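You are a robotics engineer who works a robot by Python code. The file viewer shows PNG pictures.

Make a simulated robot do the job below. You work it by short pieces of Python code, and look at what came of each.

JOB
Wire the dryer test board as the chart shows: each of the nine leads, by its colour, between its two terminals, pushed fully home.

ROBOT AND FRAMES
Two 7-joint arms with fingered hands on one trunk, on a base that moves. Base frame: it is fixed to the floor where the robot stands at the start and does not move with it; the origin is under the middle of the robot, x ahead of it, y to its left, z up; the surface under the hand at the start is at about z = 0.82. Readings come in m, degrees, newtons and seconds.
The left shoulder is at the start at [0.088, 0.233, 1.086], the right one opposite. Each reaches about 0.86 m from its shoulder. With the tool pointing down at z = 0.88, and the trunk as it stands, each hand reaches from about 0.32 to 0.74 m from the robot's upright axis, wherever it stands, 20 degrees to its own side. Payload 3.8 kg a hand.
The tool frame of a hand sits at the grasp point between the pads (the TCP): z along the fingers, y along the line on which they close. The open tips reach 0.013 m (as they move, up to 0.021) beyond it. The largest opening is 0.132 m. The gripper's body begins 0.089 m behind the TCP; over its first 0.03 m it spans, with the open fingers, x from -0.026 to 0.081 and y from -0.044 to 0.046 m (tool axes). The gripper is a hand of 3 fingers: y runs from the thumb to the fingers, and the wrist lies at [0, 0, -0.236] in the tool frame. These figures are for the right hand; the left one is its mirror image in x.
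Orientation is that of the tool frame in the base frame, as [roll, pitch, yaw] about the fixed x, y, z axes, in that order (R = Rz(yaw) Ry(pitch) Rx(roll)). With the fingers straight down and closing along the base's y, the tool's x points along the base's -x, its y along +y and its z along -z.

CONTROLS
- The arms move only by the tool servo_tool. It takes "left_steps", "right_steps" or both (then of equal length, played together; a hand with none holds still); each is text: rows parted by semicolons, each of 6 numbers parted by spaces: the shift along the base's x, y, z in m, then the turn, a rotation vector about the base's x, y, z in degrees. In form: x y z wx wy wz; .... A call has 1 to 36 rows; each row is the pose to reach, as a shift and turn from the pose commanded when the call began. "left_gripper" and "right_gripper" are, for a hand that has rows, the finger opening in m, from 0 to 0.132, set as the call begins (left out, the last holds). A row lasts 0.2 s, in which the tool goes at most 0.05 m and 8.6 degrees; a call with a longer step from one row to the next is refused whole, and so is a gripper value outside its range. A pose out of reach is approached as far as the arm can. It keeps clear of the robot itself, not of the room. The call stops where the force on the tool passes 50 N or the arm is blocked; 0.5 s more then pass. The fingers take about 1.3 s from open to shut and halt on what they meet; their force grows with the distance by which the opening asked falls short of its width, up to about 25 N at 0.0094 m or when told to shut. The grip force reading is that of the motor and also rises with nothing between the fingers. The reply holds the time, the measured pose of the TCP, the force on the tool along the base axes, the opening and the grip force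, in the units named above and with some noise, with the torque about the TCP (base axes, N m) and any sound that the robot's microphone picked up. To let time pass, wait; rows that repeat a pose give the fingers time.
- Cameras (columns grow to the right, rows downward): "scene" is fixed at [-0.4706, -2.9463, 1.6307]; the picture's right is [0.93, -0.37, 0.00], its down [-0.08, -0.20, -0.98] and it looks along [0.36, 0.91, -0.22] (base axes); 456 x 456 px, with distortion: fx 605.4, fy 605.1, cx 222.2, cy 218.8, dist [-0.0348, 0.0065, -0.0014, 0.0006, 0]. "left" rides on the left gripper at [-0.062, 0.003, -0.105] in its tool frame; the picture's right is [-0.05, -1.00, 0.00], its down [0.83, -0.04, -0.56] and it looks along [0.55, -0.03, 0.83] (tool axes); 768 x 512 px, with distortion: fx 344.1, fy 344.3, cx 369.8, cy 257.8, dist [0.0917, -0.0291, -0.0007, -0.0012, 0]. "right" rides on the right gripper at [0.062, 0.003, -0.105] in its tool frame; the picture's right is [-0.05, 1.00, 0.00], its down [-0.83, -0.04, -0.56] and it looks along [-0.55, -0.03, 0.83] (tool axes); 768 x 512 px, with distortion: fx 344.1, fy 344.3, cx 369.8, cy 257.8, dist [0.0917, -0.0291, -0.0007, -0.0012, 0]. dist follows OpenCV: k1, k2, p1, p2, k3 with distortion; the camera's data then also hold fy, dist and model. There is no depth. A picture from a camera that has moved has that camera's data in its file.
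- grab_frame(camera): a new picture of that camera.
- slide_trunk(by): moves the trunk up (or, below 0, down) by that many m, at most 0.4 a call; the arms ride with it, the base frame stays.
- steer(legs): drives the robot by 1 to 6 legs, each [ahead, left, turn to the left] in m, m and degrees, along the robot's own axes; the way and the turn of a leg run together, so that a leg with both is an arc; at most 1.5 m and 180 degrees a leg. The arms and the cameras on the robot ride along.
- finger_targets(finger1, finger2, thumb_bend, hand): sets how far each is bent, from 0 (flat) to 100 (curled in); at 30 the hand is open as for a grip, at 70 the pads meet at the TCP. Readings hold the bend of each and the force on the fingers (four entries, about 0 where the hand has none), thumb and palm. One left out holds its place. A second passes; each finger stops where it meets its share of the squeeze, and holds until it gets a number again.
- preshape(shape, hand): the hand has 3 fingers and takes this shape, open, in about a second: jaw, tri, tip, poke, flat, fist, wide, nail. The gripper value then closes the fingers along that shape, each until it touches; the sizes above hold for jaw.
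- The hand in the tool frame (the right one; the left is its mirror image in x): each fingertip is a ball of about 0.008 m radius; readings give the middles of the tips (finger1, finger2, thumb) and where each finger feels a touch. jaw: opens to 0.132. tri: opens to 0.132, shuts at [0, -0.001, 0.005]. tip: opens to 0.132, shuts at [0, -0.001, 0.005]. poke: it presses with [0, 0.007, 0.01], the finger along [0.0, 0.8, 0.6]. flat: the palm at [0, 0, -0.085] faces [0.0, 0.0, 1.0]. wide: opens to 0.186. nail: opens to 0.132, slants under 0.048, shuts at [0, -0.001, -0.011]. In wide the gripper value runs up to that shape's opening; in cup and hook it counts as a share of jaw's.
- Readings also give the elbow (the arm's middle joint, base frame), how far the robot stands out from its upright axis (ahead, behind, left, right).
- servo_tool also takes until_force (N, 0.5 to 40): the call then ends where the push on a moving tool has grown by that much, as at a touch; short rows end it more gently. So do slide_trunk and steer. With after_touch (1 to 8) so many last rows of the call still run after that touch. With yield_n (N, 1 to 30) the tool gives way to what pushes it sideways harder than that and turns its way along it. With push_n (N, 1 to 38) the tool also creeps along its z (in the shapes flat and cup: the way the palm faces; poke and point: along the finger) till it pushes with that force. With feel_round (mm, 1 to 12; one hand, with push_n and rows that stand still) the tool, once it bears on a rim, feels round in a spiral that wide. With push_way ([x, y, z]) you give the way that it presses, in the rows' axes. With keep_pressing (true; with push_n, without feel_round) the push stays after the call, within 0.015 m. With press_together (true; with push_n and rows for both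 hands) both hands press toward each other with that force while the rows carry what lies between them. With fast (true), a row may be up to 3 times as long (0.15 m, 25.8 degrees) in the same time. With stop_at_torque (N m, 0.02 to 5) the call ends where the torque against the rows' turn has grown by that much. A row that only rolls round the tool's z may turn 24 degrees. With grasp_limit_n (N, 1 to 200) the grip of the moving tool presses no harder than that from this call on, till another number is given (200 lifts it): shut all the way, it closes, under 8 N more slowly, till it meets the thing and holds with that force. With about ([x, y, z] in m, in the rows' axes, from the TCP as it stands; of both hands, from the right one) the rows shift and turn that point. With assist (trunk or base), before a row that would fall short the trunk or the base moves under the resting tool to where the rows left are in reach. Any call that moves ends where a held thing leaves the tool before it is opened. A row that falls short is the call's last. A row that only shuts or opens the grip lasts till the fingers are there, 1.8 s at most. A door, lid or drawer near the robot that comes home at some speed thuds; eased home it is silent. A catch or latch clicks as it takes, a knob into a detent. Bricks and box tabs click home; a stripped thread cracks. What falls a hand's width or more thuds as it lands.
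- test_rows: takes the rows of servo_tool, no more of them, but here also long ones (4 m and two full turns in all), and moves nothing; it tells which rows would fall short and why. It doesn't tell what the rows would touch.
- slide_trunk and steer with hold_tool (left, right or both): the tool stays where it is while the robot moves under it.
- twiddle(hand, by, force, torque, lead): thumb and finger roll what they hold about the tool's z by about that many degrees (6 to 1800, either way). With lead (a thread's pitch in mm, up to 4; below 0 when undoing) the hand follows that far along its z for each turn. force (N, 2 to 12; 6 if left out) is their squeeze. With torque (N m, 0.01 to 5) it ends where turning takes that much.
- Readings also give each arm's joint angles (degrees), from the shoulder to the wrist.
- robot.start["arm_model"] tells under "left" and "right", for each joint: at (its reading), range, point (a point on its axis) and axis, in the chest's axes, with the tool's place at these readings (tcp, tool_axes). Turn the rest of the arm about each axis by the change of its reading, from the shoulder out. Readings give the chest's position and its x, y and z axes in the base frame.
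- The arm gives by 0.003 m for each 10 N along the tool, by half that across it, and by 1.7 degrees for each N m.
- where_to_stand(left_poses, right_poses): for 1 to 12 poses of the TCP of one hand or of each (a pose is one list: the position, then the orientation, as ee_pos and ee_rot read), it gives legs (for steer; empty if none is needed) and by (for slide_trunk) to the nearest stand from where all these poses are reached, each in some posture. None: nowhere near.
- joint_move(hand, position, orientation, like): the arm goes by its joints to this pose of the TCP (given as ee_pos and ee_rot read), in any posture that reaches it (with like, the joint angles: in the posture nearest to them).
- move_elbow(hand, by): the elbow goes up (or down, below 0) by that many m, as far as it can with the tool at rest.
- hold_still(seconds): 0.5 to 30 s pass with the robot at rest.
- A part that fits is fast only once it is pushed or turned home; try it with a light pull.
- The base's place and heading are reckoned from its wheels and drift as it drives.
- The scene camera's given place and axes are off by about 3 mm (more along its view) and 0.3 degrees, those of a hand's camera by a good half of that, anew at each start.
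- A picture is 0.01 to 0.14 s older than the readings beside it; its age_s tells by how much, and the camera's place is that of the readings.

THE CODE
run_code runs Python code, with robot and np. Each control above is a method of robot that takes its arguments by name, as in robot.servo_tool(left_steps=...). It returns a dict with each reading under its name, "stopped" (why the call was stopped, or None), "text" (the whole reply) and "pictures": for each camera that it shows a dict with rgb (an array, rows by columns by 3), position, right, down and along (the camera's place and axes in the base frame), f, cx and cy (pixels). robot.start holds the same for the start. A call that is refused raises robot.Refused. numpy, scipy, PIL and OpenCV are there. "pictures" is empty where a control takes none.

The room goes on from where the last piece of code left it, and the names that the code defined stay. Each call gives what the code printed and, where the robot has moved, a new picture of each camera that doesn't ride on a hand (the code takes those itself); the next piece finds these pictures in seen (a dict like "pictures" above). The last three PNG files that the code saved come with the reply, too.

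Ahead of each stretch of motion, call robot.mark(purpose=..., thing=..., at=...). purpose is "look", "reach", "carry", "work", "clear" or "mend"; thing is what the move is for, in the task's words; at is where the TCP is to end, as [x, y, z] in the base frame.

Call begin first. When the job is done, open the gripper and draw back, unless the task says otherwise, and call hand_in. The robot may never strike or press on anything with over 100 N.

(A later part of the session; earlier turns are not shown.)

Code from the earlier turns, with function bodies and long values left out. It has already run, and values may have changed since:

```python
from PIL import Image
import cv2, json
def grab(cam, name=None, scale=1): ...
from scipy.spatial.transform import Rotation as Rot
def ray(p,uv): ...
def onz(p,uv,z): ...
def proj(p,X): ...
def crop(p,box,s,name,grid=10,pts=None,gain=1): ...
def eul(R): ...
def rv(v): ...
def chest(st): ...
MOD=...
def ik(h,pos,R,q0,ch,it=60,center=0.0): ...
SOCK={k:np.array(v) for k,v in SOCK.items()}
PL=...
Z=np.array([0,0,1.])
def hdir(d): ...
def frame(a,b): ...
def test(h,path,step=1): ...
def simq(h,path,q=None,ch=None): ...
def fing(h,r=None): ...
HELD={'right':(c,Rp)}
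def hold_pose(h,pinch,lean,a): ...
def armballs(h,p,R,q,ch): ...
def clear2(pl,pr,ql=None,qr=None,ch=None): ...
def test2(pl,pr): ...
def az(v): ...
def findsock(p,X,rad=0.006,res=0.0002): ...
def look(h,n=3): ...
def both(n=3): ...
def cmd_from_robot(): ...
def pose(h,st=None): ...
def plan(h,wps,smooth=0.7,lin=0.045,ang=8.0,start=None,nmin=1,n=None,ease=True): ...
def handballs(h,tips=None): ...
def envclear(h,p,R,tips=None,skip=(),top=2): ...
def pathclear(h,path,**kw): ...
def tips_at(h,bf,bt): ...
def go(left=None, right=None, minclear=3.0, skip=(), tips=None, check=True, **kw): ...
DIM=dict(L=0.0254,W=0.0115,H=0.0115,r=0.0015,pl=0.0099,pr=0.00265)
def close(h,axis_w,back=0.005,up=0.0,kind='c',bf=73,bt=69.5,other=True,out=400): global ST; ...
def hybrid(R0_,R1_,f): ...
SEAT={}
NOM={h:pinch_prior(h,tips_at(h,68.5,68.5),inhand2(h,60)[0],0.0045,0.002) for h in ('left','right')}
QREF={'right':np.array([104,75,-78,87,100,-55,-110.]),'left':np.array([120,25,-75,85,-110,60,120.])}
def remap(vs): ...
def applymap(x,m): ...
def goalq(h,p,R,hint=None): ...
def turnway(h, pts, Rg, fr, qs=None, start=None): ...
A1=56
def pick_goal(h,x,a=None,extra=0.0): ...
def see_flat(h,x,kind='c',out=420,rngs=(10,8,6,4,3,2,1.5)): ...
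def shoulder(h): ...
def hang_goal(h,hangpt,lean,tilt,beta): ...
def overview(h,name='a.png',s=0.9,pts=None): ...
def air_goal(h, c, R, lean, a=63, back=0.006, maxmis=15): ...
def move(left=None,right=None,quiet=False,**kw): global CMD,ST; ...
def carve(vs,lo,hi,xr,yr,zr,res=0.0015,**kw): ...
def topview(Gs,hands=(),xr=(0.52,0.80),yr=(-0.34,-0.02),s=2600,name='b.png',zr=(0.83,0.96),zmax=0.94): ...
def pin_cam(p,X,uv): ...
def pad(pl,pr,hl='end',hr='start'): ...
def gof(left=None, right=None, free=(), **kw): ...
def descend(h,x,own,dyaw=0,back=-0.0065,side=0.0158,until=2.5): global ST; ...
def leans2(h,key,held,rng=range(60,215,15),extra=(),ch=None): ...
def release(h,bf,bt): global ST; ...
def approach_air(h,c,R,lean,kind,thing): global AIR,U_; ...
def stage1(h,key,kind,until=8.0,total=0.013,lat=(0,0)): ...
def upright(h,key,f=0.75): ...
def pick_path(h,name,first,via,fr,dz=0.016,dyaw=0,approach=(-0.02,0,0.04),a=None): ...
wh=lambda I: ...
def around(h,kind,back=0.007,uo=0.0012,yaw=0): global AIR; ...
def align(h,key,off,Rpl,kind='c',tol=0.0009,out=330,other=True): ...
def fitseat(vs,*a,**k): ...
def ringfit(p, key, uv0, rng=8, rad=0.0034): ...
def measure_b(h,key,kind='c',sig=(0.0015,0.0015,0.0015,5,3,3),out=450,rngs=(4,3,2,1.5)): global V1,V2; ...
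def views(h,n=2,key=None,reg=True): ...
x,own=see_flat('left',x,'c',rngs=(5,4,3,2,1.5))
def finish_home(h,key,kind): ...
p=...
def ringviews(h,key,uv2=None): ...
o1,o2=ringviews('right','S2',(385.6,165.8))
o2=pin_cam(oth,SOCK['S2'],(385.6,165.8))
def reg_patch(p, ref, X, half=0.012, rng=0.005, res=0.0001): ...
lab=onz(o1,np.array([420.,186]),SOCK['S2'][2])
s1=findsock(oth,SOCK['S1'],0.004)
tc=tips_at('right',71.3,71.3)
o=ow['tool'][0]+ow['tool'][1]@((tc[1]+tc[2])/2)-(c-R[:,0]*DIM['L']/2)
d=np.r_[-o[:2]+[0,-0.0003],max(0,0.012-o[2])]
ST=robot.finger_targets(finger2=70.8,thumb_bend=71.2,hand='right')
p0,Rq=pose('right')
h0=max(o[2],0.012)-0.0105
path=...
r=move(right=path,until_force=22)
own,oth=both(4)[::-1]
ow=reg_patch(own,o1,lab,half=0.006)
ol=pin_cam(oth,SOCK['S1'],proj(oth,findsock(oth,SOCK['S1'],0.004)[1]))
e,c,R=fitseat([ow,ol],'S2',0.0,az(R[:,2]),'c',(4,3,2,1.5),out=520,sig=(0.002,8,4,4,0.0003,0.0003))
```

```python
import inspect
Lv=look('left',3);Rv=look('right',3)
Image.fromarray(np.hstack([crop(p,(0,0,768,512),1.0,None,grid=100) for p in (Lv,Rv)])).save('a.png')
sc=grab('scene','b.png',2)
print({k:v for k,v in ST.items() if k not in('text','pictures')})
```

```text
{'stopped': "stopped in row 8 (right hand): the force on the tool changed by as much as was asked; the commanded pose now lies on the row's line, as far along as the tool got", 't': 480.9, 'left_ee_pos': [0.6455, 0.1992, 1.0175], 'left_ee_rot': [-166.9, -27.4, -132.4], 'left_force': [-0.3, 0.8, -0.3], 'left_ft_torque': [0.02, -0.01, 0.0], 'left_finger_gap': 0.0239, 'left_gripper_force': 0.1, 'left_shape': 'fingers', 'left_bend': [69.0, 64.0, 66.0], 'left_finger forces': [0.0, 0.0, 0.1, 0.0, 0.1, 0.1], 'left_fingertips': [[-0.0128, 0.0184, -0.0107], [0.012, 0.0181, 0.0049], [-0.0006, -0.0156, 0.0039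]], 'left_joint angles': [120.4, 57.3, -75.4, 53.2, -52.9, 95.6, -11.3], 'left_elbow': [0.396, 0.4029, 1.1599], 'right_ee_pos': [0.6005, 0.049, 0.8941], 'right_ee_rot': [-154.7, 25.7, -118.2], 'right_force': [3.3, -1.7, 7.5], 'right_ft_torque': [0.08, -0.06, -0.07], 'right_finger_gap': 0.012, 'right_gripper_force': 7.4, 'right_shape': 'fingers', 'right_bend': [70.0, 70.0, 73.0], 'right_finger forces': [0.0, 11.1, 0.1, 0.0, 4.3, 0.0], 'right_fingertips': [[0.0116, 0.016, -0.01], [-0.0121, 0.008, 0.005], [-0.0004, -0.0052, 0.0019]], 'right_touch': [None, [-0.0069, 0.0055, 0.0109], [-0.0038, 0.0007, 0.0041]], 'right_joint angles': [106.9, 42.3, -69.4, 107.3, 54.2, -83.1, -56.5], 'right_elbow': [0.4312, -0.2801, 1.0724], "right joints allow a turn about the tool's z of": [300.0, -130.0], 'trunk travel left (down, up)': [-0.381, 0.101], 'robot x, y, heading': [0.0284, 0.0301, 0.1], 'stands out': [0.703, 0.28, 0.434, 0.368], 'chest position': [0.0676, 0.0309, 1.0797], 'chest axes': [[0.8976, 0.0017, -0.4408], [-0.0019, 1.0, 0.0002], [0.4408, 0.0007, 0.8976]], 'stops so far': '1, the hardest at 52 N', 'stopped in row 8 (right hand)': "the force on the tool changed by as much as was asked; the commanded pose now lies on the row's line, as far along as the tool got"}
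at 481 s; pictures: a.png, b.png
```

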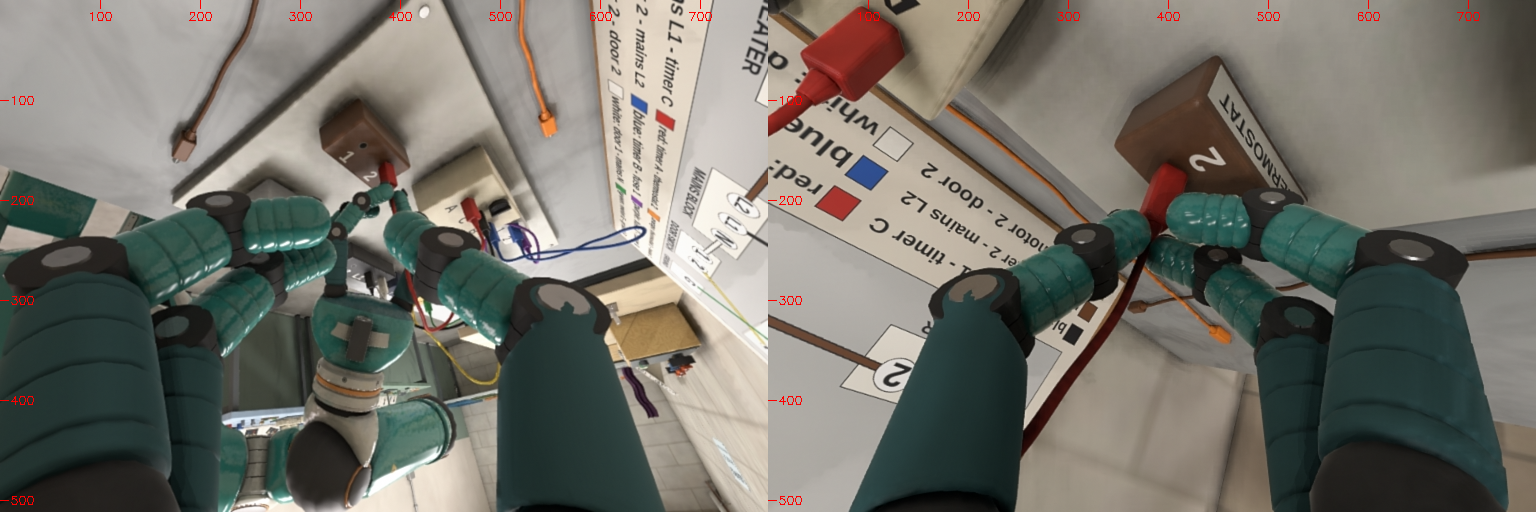

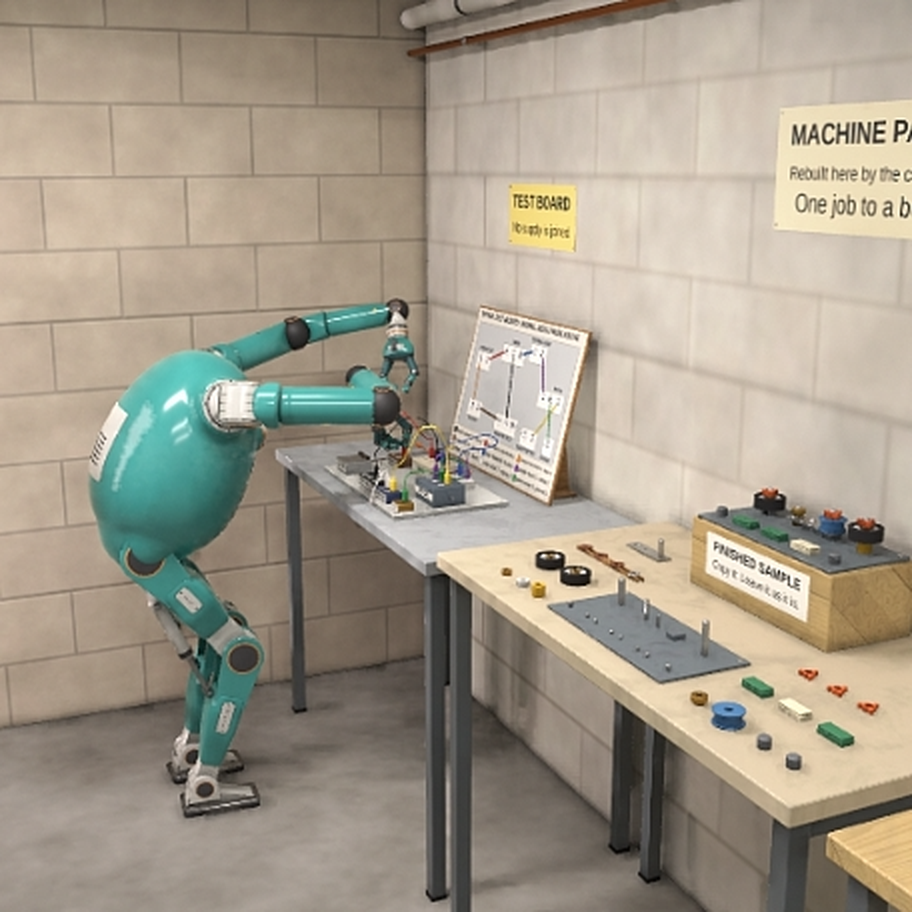

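```python
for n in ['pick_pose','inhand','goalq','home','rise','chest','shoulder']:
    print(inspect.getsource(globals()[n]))
print(A1)
x=np.array(PL['orB'])
for a in (A1-8,A1,A1+6,A1+12):
    o=[]
    for dy in (0,-4,-8,-13):
        p,R=pick_goal('left',[x[0],x[1],x[2]+dy],a);q,e,mg,P=ik('left',p,R,[114,20,-110,29,-111,93,-3],chest(ST),40,0.1);o.append('%d: e%.0f m%.0f'%(dy,e*1e3,mg))
    print(a,o)
p,R=pick_goal('left',x);print(p,eul(R),p-0.236*R[:,2],shoulder('left'))
print(robot.where_to_stand(left_poses=[list(map(float,np.r_[p,eul(R)]))])['text'])
print(test('left',[(p+0.05*Z,R),(p,R)]))
```

```text
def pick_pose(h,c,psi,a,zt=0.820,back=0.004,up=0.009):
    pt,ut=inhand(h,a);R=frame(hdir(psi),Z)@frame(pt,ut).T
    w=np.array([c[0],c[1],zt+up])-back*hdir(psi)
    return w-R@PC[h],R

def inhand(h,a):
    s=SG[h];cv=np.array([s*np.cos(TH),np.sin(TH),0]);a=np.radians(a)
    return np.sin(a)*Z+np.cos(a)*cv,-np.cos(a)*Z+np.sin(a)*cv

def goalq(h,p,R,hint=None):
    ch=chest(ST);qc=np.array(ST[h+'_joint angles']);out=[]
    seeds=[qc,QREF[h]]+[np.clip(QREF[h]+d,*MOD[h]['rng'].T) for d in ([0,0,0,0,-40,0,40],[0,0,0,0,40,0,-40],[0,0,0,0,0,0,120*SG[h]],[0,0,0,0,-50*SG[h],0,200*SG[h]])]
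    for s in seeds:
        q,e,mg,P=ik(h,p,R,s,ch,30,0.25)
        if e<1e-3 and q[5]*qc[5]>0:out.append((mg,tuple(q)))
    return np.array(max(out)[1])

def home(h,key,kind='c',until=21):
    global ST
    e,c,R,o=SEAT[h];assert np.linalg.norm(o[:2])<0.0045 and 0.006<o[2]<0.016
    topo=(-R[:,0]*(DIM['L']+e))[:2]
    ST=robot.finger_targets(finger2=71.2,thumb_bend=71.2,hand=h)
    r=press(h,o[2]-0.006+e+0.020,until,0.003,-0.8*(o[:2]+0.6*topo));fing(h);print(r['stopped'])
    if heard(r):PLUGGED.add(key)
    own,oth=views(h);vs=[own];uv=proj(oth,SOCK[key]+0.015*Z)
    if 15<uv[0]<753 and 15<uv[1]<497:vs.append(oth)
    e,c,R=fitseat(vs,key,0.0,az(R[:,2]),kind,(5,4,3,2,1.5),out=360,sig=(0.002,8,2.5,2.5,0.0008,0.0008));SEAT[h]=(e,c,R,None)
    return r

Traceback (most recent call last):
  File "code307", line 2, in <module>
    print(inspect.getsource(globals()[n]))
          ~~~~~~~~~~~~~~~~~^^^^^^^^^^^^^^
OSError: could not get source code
at 481 s; pictures: none, as the robot has not moved
```

```python
print(A1)
x=np.array(PL['orB'])
for a in (A1-8,A1,A1+6,A1+12):
    o=[]
    for dy in (0,-4,-8,-13):
        p,R=pick_goal('left',[x[0],x[1],x[2]+dy],a);q,e,mg,P=ik('left',p,R,[114,20,-110,29,-111,93,-3],chest(ST),40,0.1);o.append('%d: e%.0f m%.0f'%(dy,e*1e3,mg))
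    print(a,o)
p,R=pick_goal('left',x);print(p,eul(R),p-0.236*R[:,2],shoulder('left'))
print(robot.where_to_stand(left_poses=[list(map(float,np.r_[p,eul(R)]))])['text'])
print(test('left',[(p+0.05*Z,R),(p,R)]))
print(MOD['left']['rng'])
```

```text
56
48 ['0: e29 m18', '-4: e19 m19', '-8: e4 m4', '-13: e0 m24']
56 ['0: e36 m15', '-4: e26 m17', '-8: e13 m19', '-13: e0 m23']
62 ['0: e42 m13', '-4: e31 m15', '-8: e20 m17', '-13: e0 m9']
68 ['0: e49 m10', '-4: e38 m13', '-8: e26 m15', '-13: e7 m2']
[0.7393 0.295  0.8395] [ 145.6056   47.3381 -131.4513] [0.7444 0.0994 0.9714] [0.1138 0.2649 1.0895]
legs: [[0.15, -0.15, 0.0]]
by: 0.0
left hand would fall short: row 1, 2 (row 1: the arm is stretched; short by 0.043 m and 20.0 degrees; the last pose is in reach with the trunk moved by -0.2 m; with assist the robot looks for a place from which the rows are in reach)
left fingertips at the last pose, as now bent (base frame): [[0.73, 0.296, 0.86], [0.719, 0.297, 0.833], [0.755, 0.295, 0.829]]
[[ -66.  170.]
 [ -23.  147.]
 [-147.  147.]
 [   2.  144.]
 [-164.  164.]
 [-115.  115.]
 [-172.  172.]]
at 481 s; pictures: scene
```

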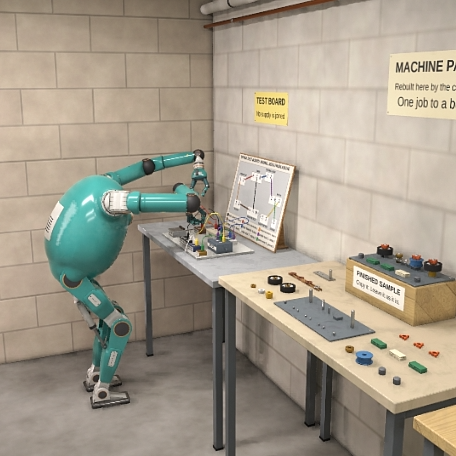

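```python
ch0=chest(ST);print(ch0)
b0=np.array(ST['robot x, y, heading'])
def chmove(dx,dy,th):
    Rz_=rv([0,0,th]);o=np.r_[b0[:2],0];return (o+Rz_@(ch0[0]-o)+[dx,dy,0],Rz_@ch0[1])
d=ray(sc,np.array([124.,238]));print('belly front',sc['position']+d*((0.03-sc['position'][1])/d[1]))
for mv in [(0,0,0),(0,0,-10),(0.015,0,-8),(0.02,-0.03,-6),(0.045,0,0),(0.03,-0.05,0)]:
    ch=chmove(*mv);o=[]
    for nm_,seed in (('orB',[114,20,-110,29,-111,93,-3]),('brnB',None)):
        p,R=pick_goal('left',np.array(PL[nm_]))
        if seed: q,e,mg,P=ik('left',p,R,seed,ch,40,0.1);o.append('%s e%.0f m%.0f'%(nm_,e*1e3,mg))
        else:
            rs=[ik('left',p,R,s_,ch,40,0.2) for s_ in (QREF['left'],[90,30,-60,60,-60,70,30],[60,30,-40,60,-20,60,90])];q,e,mg,P=max(rs,key=lambda t:t[2]-1e4*t[1]);o.append('%s e%.0f m%.0f'%(nm_,e*1e3,mg))
    print(mv,o)
    leans2('right','H1',NOM['right'],range(75,200,15),ch=ch)
    leans2('left','S1',NOM['left'],range(60,121,15),ch=ch)
    leans2('right','H2',NOM['right'],range(60,121,15),extra=('H1',),ch=ch)
    leans2('left','L2',NOM['left'],range(60,121,15),extra=('H1','H2'),ch=ch)
```

```text
(array([0.0676, 0.0309, 1.0797]), array([[ 0.8976, -0.0019,  0.4408],
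       [ 0.0017,  1.    ,  0.0007],
       [-0.4408,  0.0002,  0.8976]]))
belly front [0.1833 0.03   0.8557]
(0, 0, 0) ['orB e36 m15', 'brnB e0 m46']
r H1 |  | -75:28/-2coil -90:30/-2coil -105:23/-2coil -120:18/-2coil -135:15/-2coil -150:15/-1coil -165:18/1coil -180:22/4coil -195:26/0coil
l S1 |  | 60:30/15 75:39/19 90:48/22 105:48/18 120:40/15
r H2 | H1 | -60:8/-2coil -75:25/-2coil -90:27/-2coil -105:20/-2coil -120:15/-2coil
l L2 | H1,H2 | 60:45/15 75:45/19 90:37/22 105:31/18 120:27/15
(0, 0, -10) ['orB e0 m15', 'brnB e0 m41']
r H1 |  | -75:22/-2coil -90:40/-2coil -105:33/-2coil -120:27/-2coil -135:24/-2coil -150:24/-1coil -165:26/1coil -180:30/4coil -195:27/0coil
l S1 |  | 60:34/15 75:43/19 90:46/22 105:38/18 120:30/15
r H2 | H1 | -60:2/-2coil -75:20/-2coil -90:37/-2coil -105:30/-2coil -120:24/-2coil
l L2 | H1,H2 | 60:42/15 75:34/19 90:27/22 105:21/18 120:17/15
(0.015, 0, -8) ['orB e0 m13', 'brnB e0 m40']
r H1 |  | -75:25/-2coil -90:34/-2coil -105:28/-2coil -120:22/-2coil -135:20/-2coil -150:20/-1coil -165:22/1coil -180:27/4coil -195:26/0coil
l S1 |  | 60:35/15 75:44/19 90:44/22 105:36/18 120:29/15
r H2 | H1 | -60:6/-2coil -75:23/-2coil -90:32/-2coil -105:25/-2coil -120:19/-2coil
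l L2 | H1,H2 | 60:41/15 75:33/19 90:26/22 105:20/18 120:17/15
(0.02, -0.03, -6) ['orB e0 m15', 'brnB e0 m42']
r H1 |  | -75:30/-2coil -90:34/-2coil -105:28/-2coil -120:23/-2coil -135:21/-2coil -150:22/-1coil -165:25/1coil -180:29/4coil -195:26/0coil
l S1 |  | 60:34/15 75:43/19 90:45/22 105:36/18 120:29/15
r H2 | H1 | -60:10/-2coil -75:27/-2coil -90:31/-2coil -105:24/-2coil -120:20/-2coil
l L2 | H1,H2 | 60:38/15 75:30/19 90:23/22 105:18/18 120:14/15
(0.045, 0, 0) ['orB e0 m13', 'brnB e0 m39']
r H1 |  | -75:28/-2coil -90:20/-2coil -105:14/-2coil -120:10/-2coil -135:8/-2coil -150:8/-1coil -165:11/1coil -180:16/4coil -195:23/0coil
l S1 |  | 60:35/15 75:43/19 90:45/22 105:37/18 120:30/15
r H2 | H1 | -60:16/-2coil -75:25/-2coil -90:18/-2coil -105:11/-2coil -120:6/-2coil
l L2 | H1,H2 | 60:43/15 75:35/19 90:28/22 105:22/18 120:19/15
(0.03, -0.05, 0) ['orB e0 m14', 'brnB e0 m44']
r H1 |  | -75:36/-2coil -90:29/-2coil -105:23/-2coil -120:19/-2coil -135:17/-2coil -150:18/-1coil -165:22/1coil -180:28/4coil -195:25/0coil
l S1 |  | 60:32/15 75:40/19 90:48/22 105:40/18 120:32/15
r H2 | H1 | -60:16/-2coil -75:32/-2coil -90:25/-2coil -105:19/-2coil -120:14/-2coil
l L2 | H1,H2 | 60:40/15 75:32/19 90:25/22 105:19/18 120:15/15
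at 481 s; pictures: none, as the robot has not moved
```

```python
chN=chmove(0.015,-0.025,-9)
pg,Rg=pick_goal('left',np.array(PL['orB']));qg,e,mg,P=ik('left',pg,Rg,[114,20,-110,29,-111,93,-3],chN,40,0.1);print(qg.round(),e,mg,np.round(P,3))
AL=armballs('left',pg,Rg,qg,chN)
for cand in ([0.50,0.0,1.02],[0.49,0.02,1.02],[0.48,0.0,1.03],[0.52,-0.01,1.03]):
    for lean in (-158,-140,-125):
        p,R=hold_pose('right',cand,lean,62);o=[]
        for ch in (ch0,chN):
            q,e,mg,P=ik('right',p,R,ST['right_joint angles'],ch,40,0.1);o.append((round(e*1e3),round(mg)))
        cl=min(np.linalg.norm(a-b)-r1-r2 for a,r1 in AL for b,r2 in armballs('right',p,R,q,chN))
        print(cand,lean,o,round(cl,3),P[3].round(2))
```

```text
[ 112.   36. -111.   39. -105.  101.    9.] 1.0595561980054547e-07 14.18470910438839 [[0.127 0.169 1.071]
 [0.165 0.224 1.087]
 [0.261 0.229 1.087]
 [0.488 0.217 1.07 ]
 [0.582 0.192 1.048]
 [0.744 0.099 0.972]
 [0.743 0.145 0.941]]
[0.5, 0.0, 1.02] -158 [(0, 21), (0, 28)] 0.13 [ 0.38 -0.34  1.19]
[0.5, 0.0, 1.02] -140 [(0, 22), (0, 29)] 0.132 [ 0.38 -0.37  1.17]
[0.5, 0.0, 1.02] -125 [(0, 25), (0, 32)] 0.132 [ 0.38 -0.38  1.15]
[0.49, 0.02, 1.02] -158 [(0, 21), (0, 28)] 0.116 [ 0.39 -0.32  1.19]
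[0.49, 0.02, 1.02] -140 [(0, 21), (0, 29)] 0.119 [ 0.39 -0.35  1.17]
[0.49, 0.02, 1.02] -125 [(0, 24), (0, 32)] 0.118 [ 0.38 -0.36  1.16]
[0.48, 0.0, 1.03] -158 [(0, 18), (0, 26)] 0.139 [ 0.38 -0.34  1.2 ]
[0.48, 0.0, 1.03] -140 [(0, 19), (0, 26)] 0.14 [ 0.38 -0.37  1.18]
[0.48, 0.0, 1.03] -125 [(0, 22), (0, 29)] 0.14 [ 0.37 -0.38  1.16]
[0.52, -0.01, 1.03] -158 [(0, 24), (0, 28)] 0.133 [ 0.38 -0.35  1.19]
[0.52, -0.01, 1.03] -140 [(0, 26), (0, 33)] 0.133 [ 0.38 -0.37  1.17]
[0.52, -0.01, 1.03] -125 [(0, 29), (0, 36)] 0.133 [ 0.37 -0.38  1.16]
at 481 s; pictures: none, as the robot has not moved
```

```python
pw,Rw=hold_pose('right',[0.51,0.04,1.02],-135,62)
robot.mark(purpose='clear',thing='red lead',at=[float(v) for v in pw])
release('right',62,61)
p0,Rq=pose('right');u=hdir(-158)
pr=plan('right',[(p0+0.03*u+0.018*Z,Rq),(p0+0.06*u+0.06*Z,hybrid(Rq,Rw,0.3)),(pw,Rw)],smooth=0.6)
print(len(pr),simq('right',pr),pathclear('right',pr[1:],tips=np.array(ST['right_fingertips'])))
gof(right=pr,free=('right',),minclear=-3,tips=np.array(ST['right_fingertips']))
Lv,Rv=views('left',3)
Image.fromarray(np.hstack([crop(p,(0,0,768,512),1.0,None,grid=100) for p in (Lv,Rv)])).save('a.png')
```

```text
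right tips mm [[11.6, 16.0, -10.0], [-12.2, 21.7, 6.3], [0.1, -23.7, 4.2]] bend [70.0, 61.0, 61.0] ff [0.0, 0.1, 0.0, 0.1, 0.0, 0.1] gap 0.0295 F [0.1, -0.1, -0.2]
6 {'q': array([120.,  56., -61., 116.,  89., -81., -73.]), 'err': np.float64(0.0), 'margin': 26, 'endm': 28, 'dq': 10, 'elbow': array([ 0.4 , -0.34,  1.16])} (52.2, 'coil', 'f1', 0)
t 484.5 right [0.5046 0.0348 1.0204] err [-2.   1.4 -1.3] 1.4 deg F [0.6, -0.1, -0.2] ff 0.0 0.0 q [113  54 -52 117  86 -86 -73]
at 484 s; pictures: scene, a.png
```

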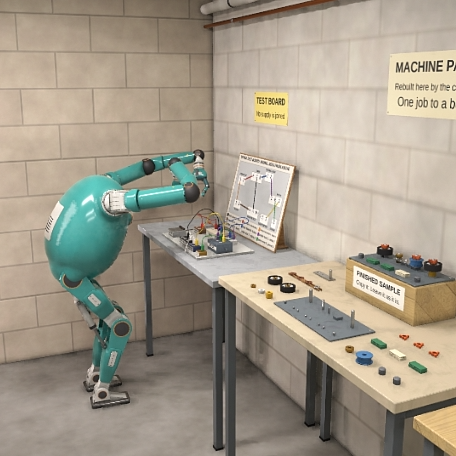

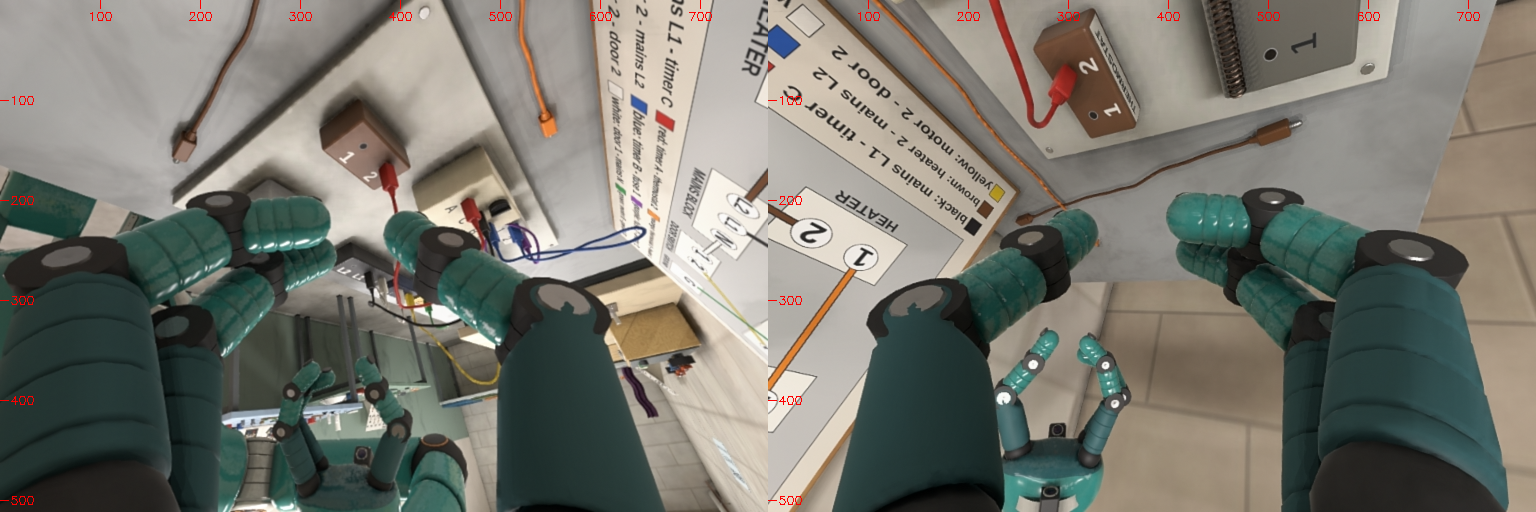

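```python
CMD=cmd_from_robot()
print(list(Lv.get('obs',{})),list(Rv.get('obs',{})))
e,c,R=fitseat([Lv,Rv],'S2',0.0,az(SEAT['right'][2][:,2]),'c',(5,4,3,2,1.5),out=480,sig=(0.002,8,2.5,2.5,0.0008,0.0008))
G=carve([Lv,Rv],172,6,(0.55,0.78),(-0.1,0.15),(0.89,1.06),res=0.002,smin=140,vmin=70)
print(len(G));topview([G],xr=(0.52,0.80),yr=(-0.12,0.2),zr=(0.89,1.06),s=2000)
```

```text
['S1'] ['H1', 'S1']
S2 pin showing 1.3 mm axis [ 0.019 -0.011 -1.   ] roll -157 xy [0.6 0.8] rms 0.43
176
at 484 s; pictures: scene, a.png, b.png
```

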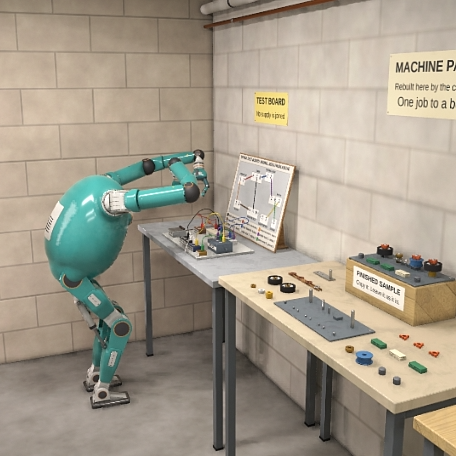

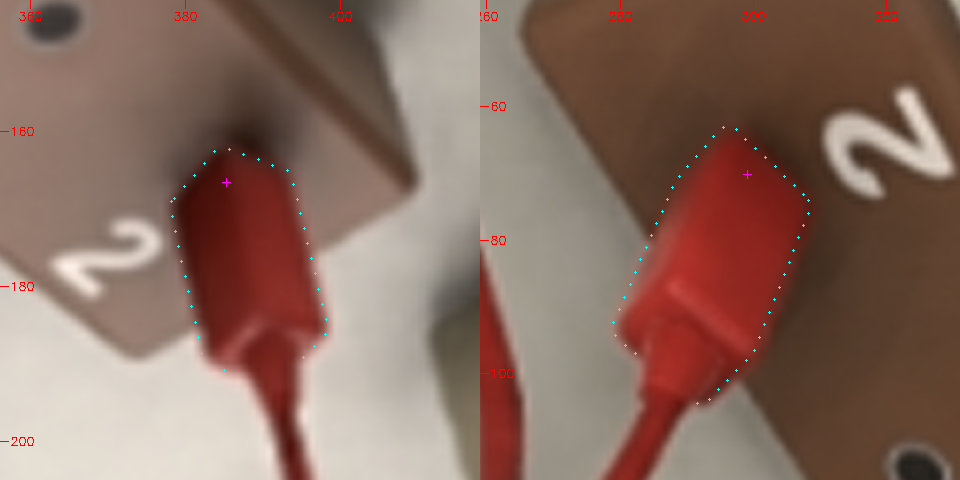

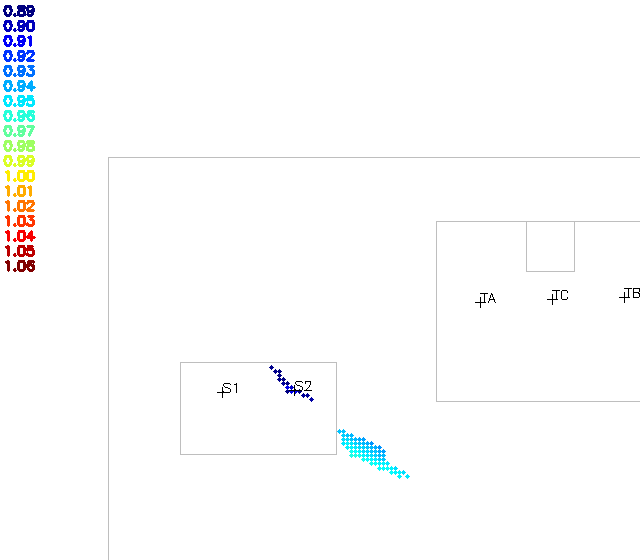

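```python
pg,Rg=pick_goal('left',np.array(PL['orB']))
robot.mark(purpose='reach',thing='orange lead',at=[float(v) for v in pg])
Lv0,Rv0=Lv,Rv
ST=robot.steer(legs=[[0.017,-0.024,-9]],hold_tool='both');print(ST['stopped'],ST['robot x, y, heading'],ST['t'],ST['left_ee_pos'],ST['right_ee_pos'],ST['chest position'],ST['left_joint angles'],ST['right_joint angles'])
Lv=look('left',3);Rv=look('right',3);CMD=cmd_from_robot()
xm,m=remap([Lv,Rv]);print(remap([Lv0,Rv0]))
Image.fromarray(np.hstack([crop(p,(0,0,768,512),1.0,None,grid=100,pts=proj(p,np.array(list(SOCK.values())))) for p in (Lv,Rv)])).save('a.png')
```

```text
None [0.0456, 0.0054, -8.7] 486.6 [0.646, 0.1988, 1.0152] [0.5072, 0.035, 1.0209] [0.0832, 0.001, 1.0825] [114.1, 79.5, -73.1, 72.0, -51.2, 92.6, -7.3] [117.8, 39.0, -56.1, 109.0, 83.4, -84.8, -75.1]
['S1', 'H1', 'S1'] shift [0.82 1.33 0.22] res 1.6
['S1', 'H1', 'S1'] shift [0.79 0.19 0.15] res 1.5
(array([0.7869, 0.1922, 0.1511]), array([ 0.56, -0.13]))
at 487 s; pictures: scene, a.png
```

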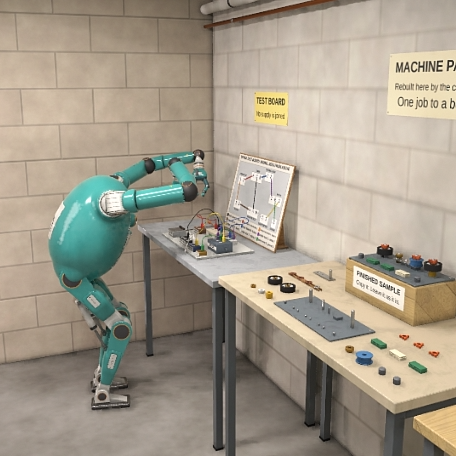

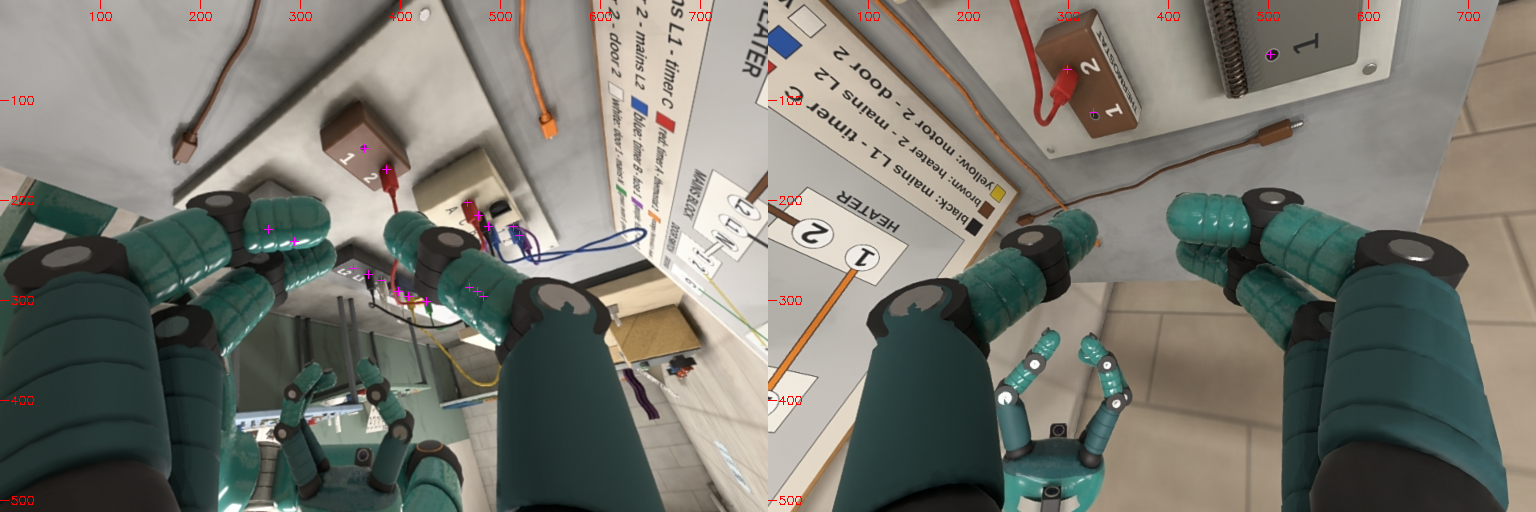

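```python
applymap(np.array([0.03,1.1,0.07]),m)
p0,Rq=pose('left');print(p0)
W,pg=pick_path('left','orB',p0+[0.015,0.012,-0.005],[[0.70,0.245,0.965]],[0.65],dz=0.02,approach=(-0.015,0,0.035))
pl=plan('left',W,smooth=0.6,ang=8.3)
print(len(pl),simq('left',pl),pathclear('left',pl[1:]),clear2(pl,[pose('right')]*len(pl)).min());print(test('left',pl))
q=np.array(ST['left_joint angles'])
for p,R in pl:
    q,e,mg,P=ik('left',p,R,q,chest(ST),12,0.06);print(p.round(3),q.round(),P[5].round(3),round(mg))
```

```text
[0.6458 0.1997 1.0167]
14 {'q': array([ 115.,   37., -115.,   42., -101.,  101.,   10.]), 'err': np.float64(0.0), 'margin': 8, 'endm': 14, 'dq': 5, 'elbow': array([0.49, 0.22, 1.09])} (20.4, 'table', 'thnail', 12) 0.097
every row is in reach
left fingertips at the last pose, as now bent (base frame): [[0.728, 0.298, 0.881], [0.717, 0.299, 0.854], [0.753, 0.296, 0.851]]
[0.661 0.212 1.009] [116.  77. -76.  67. -55.  95.  -8.] [0.692 0.31  1.222] 20
[0.669 0.219 1.001] [119.  73. -80.  65. -60.  98.  -6.] [0.701 0.288 1.225] 17
[0.675 0.224 0.995] [122.  70. -84.  63. -64. 100.  -4.] [0.708 0.262 1.225] 15
[0.681 0.229 0.988] [125.  66. -89.  61. -68. 102.  -3.] [0.716 0.236 1.222] 13
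[0.686 0.233 0.981] [127.  62. -93.  58. -72. 104.  -1.] [0.724 0.209 1.213] 11
[0.692 0.238 0.975] [128.  58. -98.  54. -75. 106.  -1.] [0.732 0.184 1.201] 9
[0.698 0.243 0.967] [ 128.   53. -102.   50.  -78.  107.   -0.] [0.741 0.159 1.184] 8
[0.706 0.25  0.954] [ 127.   49. -107.   48.  -81.  107.    1.] [0.745 0.137 1.158] 8
[0.715 0.259 0.938] [ 126.   46. -110.   48.  -86.  105.    3.] [0.744 0.119 1.127] 10
[0.724 0.267 0.922] [ 124.   43. -113.   47.  -90.  104.    6.] [0.744 0.104 1.091] 11
[0.733 0.277 0.902] [ 121.   39. -116.   45.  -95.  103.    8.] [0.744 0.093 1.05 ] 12
[0.738 0.289 0.877] [ 118.   37. -117.   43.  -99.  102.    9.] [0.744 0.095 1.012] 13
[0.739 0.295 0.863] [ 116.   37. -116.   42. -100.  101.    9.] [0.744 0.099 0.996] 14
[0.739 0.296 0.859] [ 115.   37. -115.   42. -101.  101.   10.] [0.744 0.1   0.992] 14
at 487 s; pictures: scene
```

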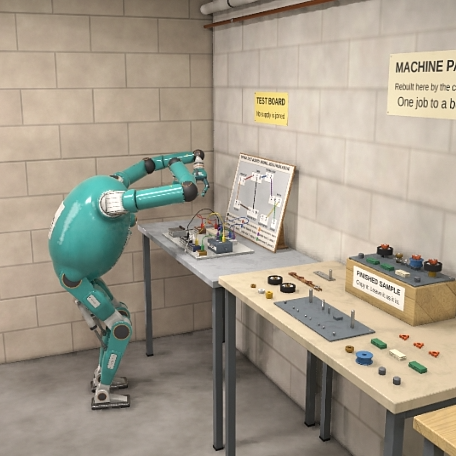

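```python
print([envclear('left',*pl[i],top=3) for i in (8,10,13)]);print(set(n_[0] if isinstance(n_,tuple) else n_ for n_ in handballs('left',None)[2]))
assert min(x[0] for p,R in pl for x in envclear('left',p,R,top=3) if x[1]=='chart' ) >8 if any(x[1]=='chart' for p,R in pl for x in envclear('left',p,R,top=3)) else True
robot.mark(purpose='reach',thing='orange lead',at=[float(v) for v in pg])
gof(left=pl,free=('left',),minclear=2)
x,own=see_flat('left',np.array(PL['orB']),'c')
overview('left','b.png')
```

```text
[[(57.9, 'chart', 'palm'), (96.3, 'table', 'thnail'), (132.3, 'board', 'th')], [(34.0, 'chart', 'palm'), (62.4, 'table', 'thnail'), (110.3, 'board', 'palm')], [(20.4, 'table', 'thnail'), (23.8, 'chart', 'palm'), (74.4, 'board', 'palm')]]
{'palm', 'f1', 'cam', 'f2nail', 'th', 'wrist', 'f1nail', 'thnail', 'f2'}
t 489.8 left [0.7385 0.2964 0.8598] err [-0.3  0.1  0.3] 0.4 deg F [-0.5, -0.5, 0.8] ff 0.1 0.1 q [ 113   37 -111   40 -105  102    9]
plug [ 0.7374  0.3021 90.628   0.8283] rms 0.43
balls in plug frame [array([-2.7, 20.3, 26.3]), array([ -5.2, -15.5,  23.2])]
no sockets
at 490 s; pictures: scene, a.png, b.png
```

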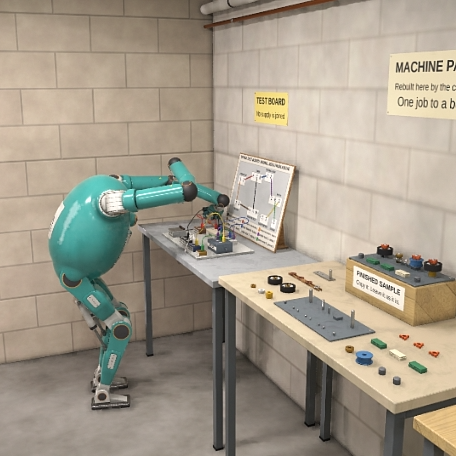

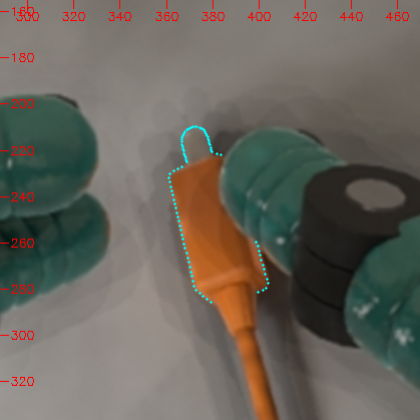

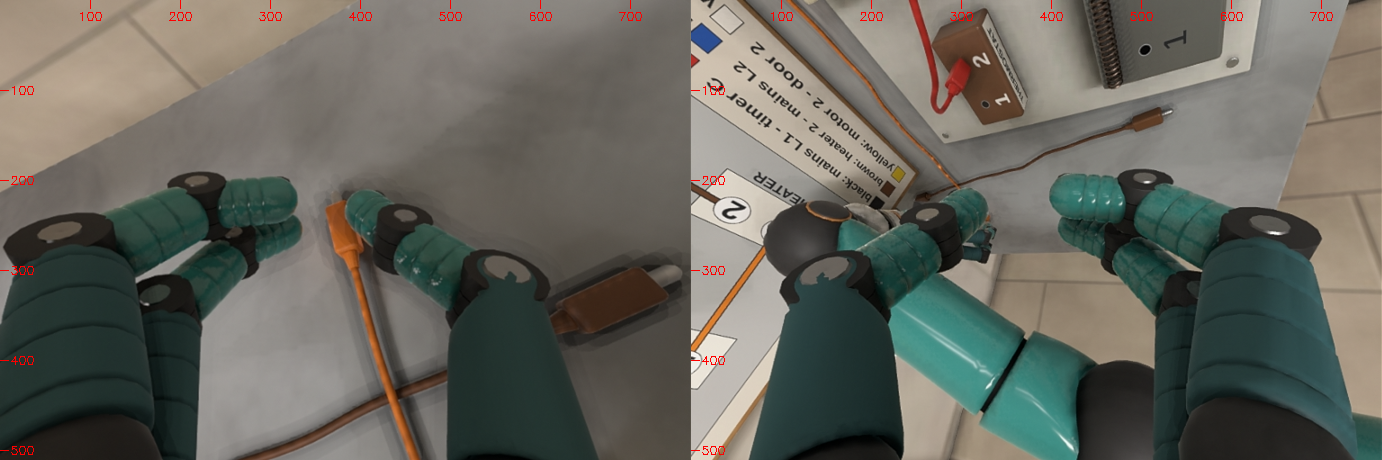

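```python
r=descend('left',x,own,-1.0,back=-0.0068,side=0.017)
close('left',hdir(x[2]),back=0.005,up=0.004,kind='c',other=False,bt=70)
print(HELD['left'][0].round(4),HELD['left'][1][:,0].round(3),NOM['left'][0].round(4),NOM['left'][1][:,0].round(3))
```

```text
lateral [ 1.6 -2.9  0. ] to go 19.6 [[ -2.3  20.2  26.3]
 [ -5.5 -15.5  23.2]]
down 21.8 F [-1.5, -0.3, 1.1] ff [0.0, 0.1, 0.0, 0.0, 1.7, 0.0] touch [None, None, [0.005, -0.0182, 0.0149]]
left tips mm [[-12.8, 18.4, -10.7], [11.8, 10.1, 5.1], [-0.1, -11.5, 2.8]] bend [69.0, 69.0, 67.0] ff [0.0, 8.0, 0.0, 0.0, 8.1, 0.1] gap 0.0197 F [0.0, -0.5, 0.2]
no sockets
left held: d [ 3.7 -1.2  0.7] [-6.4  1.2 -1. ] rms 0.38 balls [[-9.0, 13.0, 4.6], [-8.6, -11.6, 1.9]] axis [ 0.07   0.997 -0.015]
finger clearance ([11.3, 13.3, 12.9], 76)
[ 0.003  -0.0014  0.0129] [-0.522  0.179  0.834] [ 0.0054 -0.0004  0.0096] [-0.459  0.211  0.863]
at 494 s; pictures: scene, a.png
```

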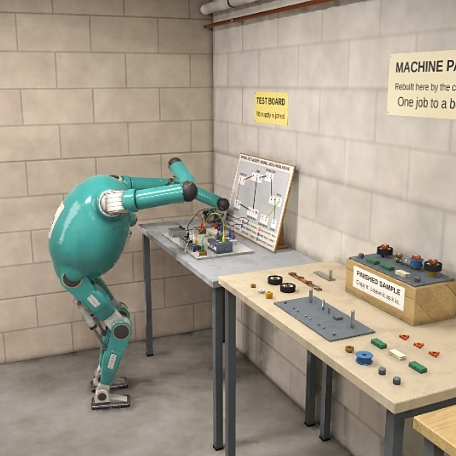

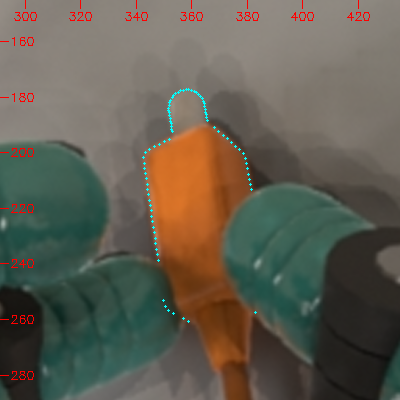

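```python
HP=np.array([0.505,0.225,0.904])
for args in ((135,18,14),(115,20,10)):
    pH,RH=hang_goal('left',HP,*args);q=goalq('left',pH,RH);print(args,pH,q.round(),ik('left',pH,RH,q,chest(ST),10,0.1)[2])
pH,RH=hang_goal('left',HP,115,20,10);pH[2]=1.177
p0,Rq=pose('left')
W=turnway('left',[p0+[0,-0.004,0.03],[0.725,0.265,0.95],[0.70,0.235,1.06],[0.665,0.235,1.15],[0.585,0.27,1.172],pH],RH,[0,0.25,0.6,0.85,1,1])
pl=plan('left',W,smooth=0.6,lin=0.035,ang=8)
print(len(pl),simq('left',pl),pathclear('left',pl[2:]));print(test('left',pl))
q=np.array(ST['left_joint angles'])
for p,R in pl:
    q,e,mg,P=ik('left',p,R,q,chest(ST),12,0.06);print(p.round(3),q.round(),P[5].round(3),round(mg),(-R@HELD['left'][1][:,0]).round(2))
```

```text
(135, 18, 14) [0.5192 0.2791 1.1692] [126. 110. -54. 113. -66.  96.  75.] 19.12222736480264
(115, 20, 10) [0.5231 0.2785 1.171 ] [127. 107. -57. 105. -60.  99.  52.] 16.037026650483
18 {'q': array([133., 106., -62., 104., -60., 100.,  52.]), 'err': np.float64(0.0), 'margin': 10, 'endm': 15, 'dq': 8, 'elbow': array([0.27, 0.51, 1.21])} (41.4, 'chart', 'palm', 0)
every row is in reach
left fingertips at the last pose, as now bent (base frame): [[0.501, 0.291, 1.178], [0.516, 0.264, 1.174], [0.534, 0.279, 1.179]]
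[0.74  0.29  0.857] [ 114.   37. -111.   41. -104.  101.    9.] [0.743 0.097 0.993] 14 [-0.06 -1.    0.03]
[0.736 0.283 0.888] [ 118.   41. -109.   44. -101.  103.   10.] [0.746 0.103 1.041] 12 [-0.02 -0.99  0.12]
[0.732 0.276 0.912] [ 121.   44. -107.   46.  -96.  104.   12.] [0.748 0.116 1.085] 11 [ 0.04 -0.97  0.24]
[0.728 0.269 0.936] [ 123.   47. -105.   47.  -91.  105.   13.] [0.748 0.131 1.126] 10 [ 0.09 -0.93  0.35]
[0.723 0.262 0.96 ] [ 126.   51. -103.   49.  -87.  105.   16.] [0.744 0.149 1.166] 10 [ 0.12 -0.88  0.46]
[0.717 0.255 0.985] [ 129.   55. -101.   52.  -83.  104.   19.] [0.734 0.168 1.204] 11 [ 0.14 -0.81  0.56]
[0.711 0.249 1.01 ] [131.  59. -98.  55. -79. 103.  22.] [0.722 0.188 1.238] 12 [ 0.15 -0.73  0.66]
[0.705 0.242 1.036] [133.  63. -96.  58. -75. 102.  25.] [0.708 0.209 1.27 ] 13 [ 0.15 -0.64  0.75]
[0.698 0.236 1.064] [135.  68. -93.  61. -72. 101.  29.] [0.69  0.231 1.3  ] 14 [ 0.13 -0.55  0.83]
[0.686 0.235 1.095] [138.  73. -91.  66. -69. 100.  32.] [0.665 0.253 1.33 ] 15 [ 0.1  -0.46  0.88]
[0.673 0.235 1.126] [139.  77. -87.  70. -68.  99.  35.] [0.637 0.274 1.357] 16 [ 0.06 -0.37  0.93]
[0.652 0.241 1.151] [140.  83. -84.  76. -66.  97.  39.] [0.603 0.296 1.375] 18 [ 0.01 -0.3   0.95]
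[0.623 0.253 1.161] [140.  90. -80.  85. -65.  97.  43.] [0.563 0.317 1.381] 18 [-0.03 -0.26  0.97]
[0.593 0.265 1.169] [139.  97. -76.  92. -64.  96.  46.] [0.525 0.336 1.384] 19 [-0.06 -0.23  0.97]
[0.561 0.273 1.174] [138. 102. -72.  98. -63.  97.  49.] [0.489 0.346 1.387] 18 [-0.07 -0.21  0.97]
[0.538 0.276 1.176] [137. 105. -68. 102. -61.  99.  51.] [0.466 0.35  1.389] 16 [-0.07 -0.21  0.97]
[0.526 0.278 1.177] [135. 106. -65. 103. -60.  99.  51.] [0.454 0.351 1.389] 16 [-0.07 -0.21  0.97]
[0.523 0.278 1.177] [133. 106. -62. 104. -60. 100.  52.] [0.451 0.352 1.39 ] 15 [-0.07 -0.21  0.97]
at 494 s; pictures: scene
```

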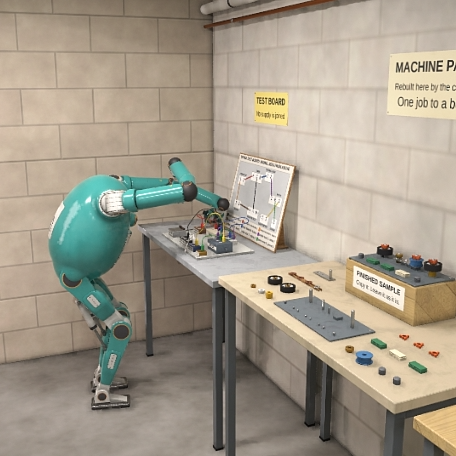

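```python
def boxcar(path,start,n=5):
    P=np.array([start[0]]*(n-1)+[p for p,_ in path]+[path[-1][0]]*(n-1));Q=[start[1]]*(n-1)+[R for _,R in path]+[path[-1][1]]*(n-1)
    return [(P[i:i+n].mean(0),Rot.from_matrix(np.array(Q[i:i+n])).mean().as_matrix()) for i in range(len(P)-n+1)]
HP=np.array([0.52,0.215,0.904]);pH,RH=hang_goal('left',HP,125,19,14);pH[2]=1.177;print(pH)
W=turnway('left',[p0+[0,-0.004,0.03],[0.725,0.265,0.95],[0.705,0.235,1.06],[0.68,0.23,1.16],[0.60,0.255,1.175],pH],RH,[0,0.22,0.55,0.8,1,1])
pl=boxcar(plan('left',W,smooth=0.4,lin=0.04,ang=8.3,ease=False),pose('left'))
ps,Rs=hold_pose('right',[0.49,0.125,0.985],-125,62)
pr=plan('right',[(pose('right')[0]*0.5+ps*0.5+[0,0,0.008],hybrid(pose('right')[1],Rs,0.5)),(ps,Rs)],n=8)
pl,pr=pad(pl,pr,'end','start')
print(len(pl),simq('left',pl),pathclear('left',pl[3:]),simq('right',pr),clear2(pl,pr).min());print(test2(pl,pr))
Rv_=frame(-Z,hdir(0))
for l in (-95,-110,-125):
    g_=air_goal('right',HP,Rv_,l);print(l,ik('right',g_[0],g_[1],simq('right',pr)['q'],chest(ST),30,0.1)[1:3])
robot.mark(purpose='carry',thing='orange lead',at=[float(v) for v in pH])
go(pl,pr,skip=('table',))
ST=robot.hold_still(seconds=2.5)
own,oth=overview('right',pts=HP)
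```

```text
[0.5443 0.2659 1.177 ]
18 {'q': array([134., 105., -64., 107., -66.,  95.,  63.]), 'err': np.float64(0.0), 'margin': 11, 'endm': 20, 'dq': 8, 'elbow': array([0.28, 0.51, 1.21])} (39.1, 'chart', 'palm', 0) {'q': array([124.,  29., -68., 102.,  85., -74., -78.]), 'err': np.float64(0.0), 'margin': 32, 'endm': 41, 'dq': 2, 'elbow': array([ 0.41, -0.27,  1.16])} 0.092
every row is in reach
-95 (np.float64(5.86313120162916e-07), np.float64(31.27994879865048))
-110 (np.float64(3.124733845531506e-07), np.float64(33.57282010903514))
-125 (np.float64(3.124733845531506e-07), np.float64(33.57282010903514))
t 497.6 left [0.544  0.265  1.1771] err [-0.3 -0.9  0.1] 0.2 deg F [-0.4, -0.2, -0.4] ff 8.0 8.0 q [141 106 -71 107 -66  94  63]
t 497.6 right [0.4864 0.1179 0.9856] err [-1.4  0.  -1.1] 0.1 deg F [0.1, 0.1, 0.4] ff 0.0 0.0 q [119  26 -60 102  80 -81 -79]
no sockets
at 503 s; pictures: scene, a.png
```

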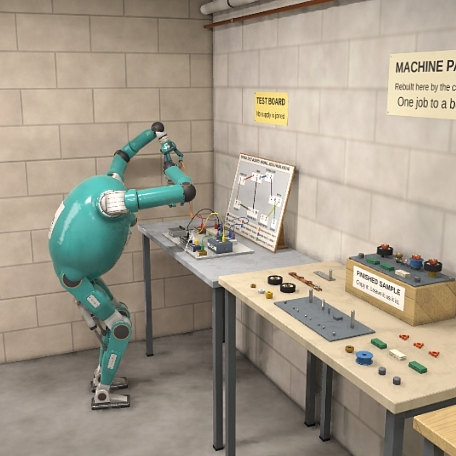

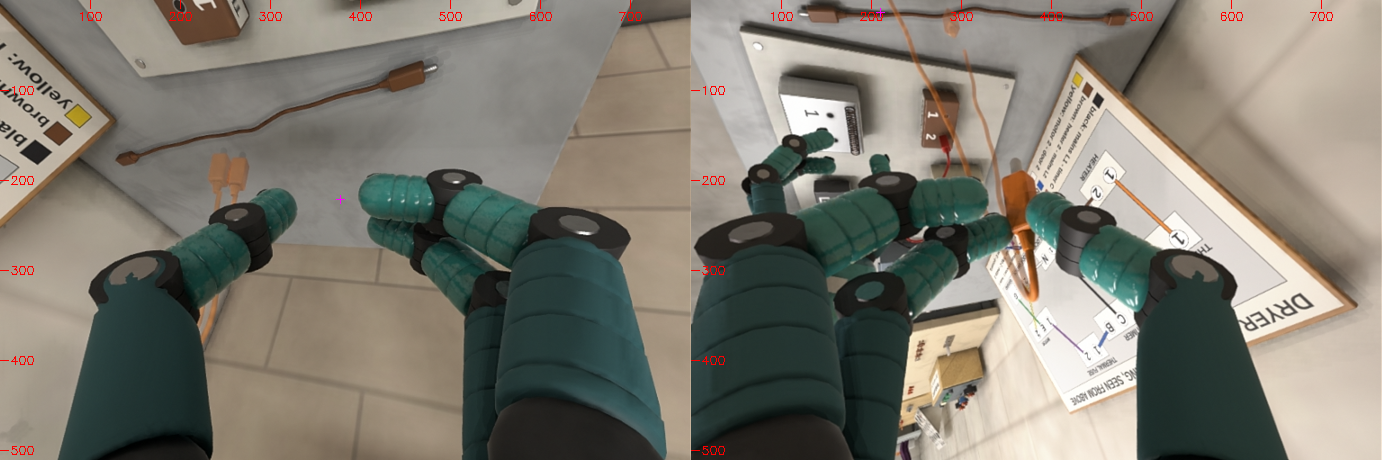

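```python
ST=robot.hold_still(seconds=4)
own,oth=overview('right',pts=HP)
```

```text
no sockets
at 510 s; pictures: scene, a.png
```

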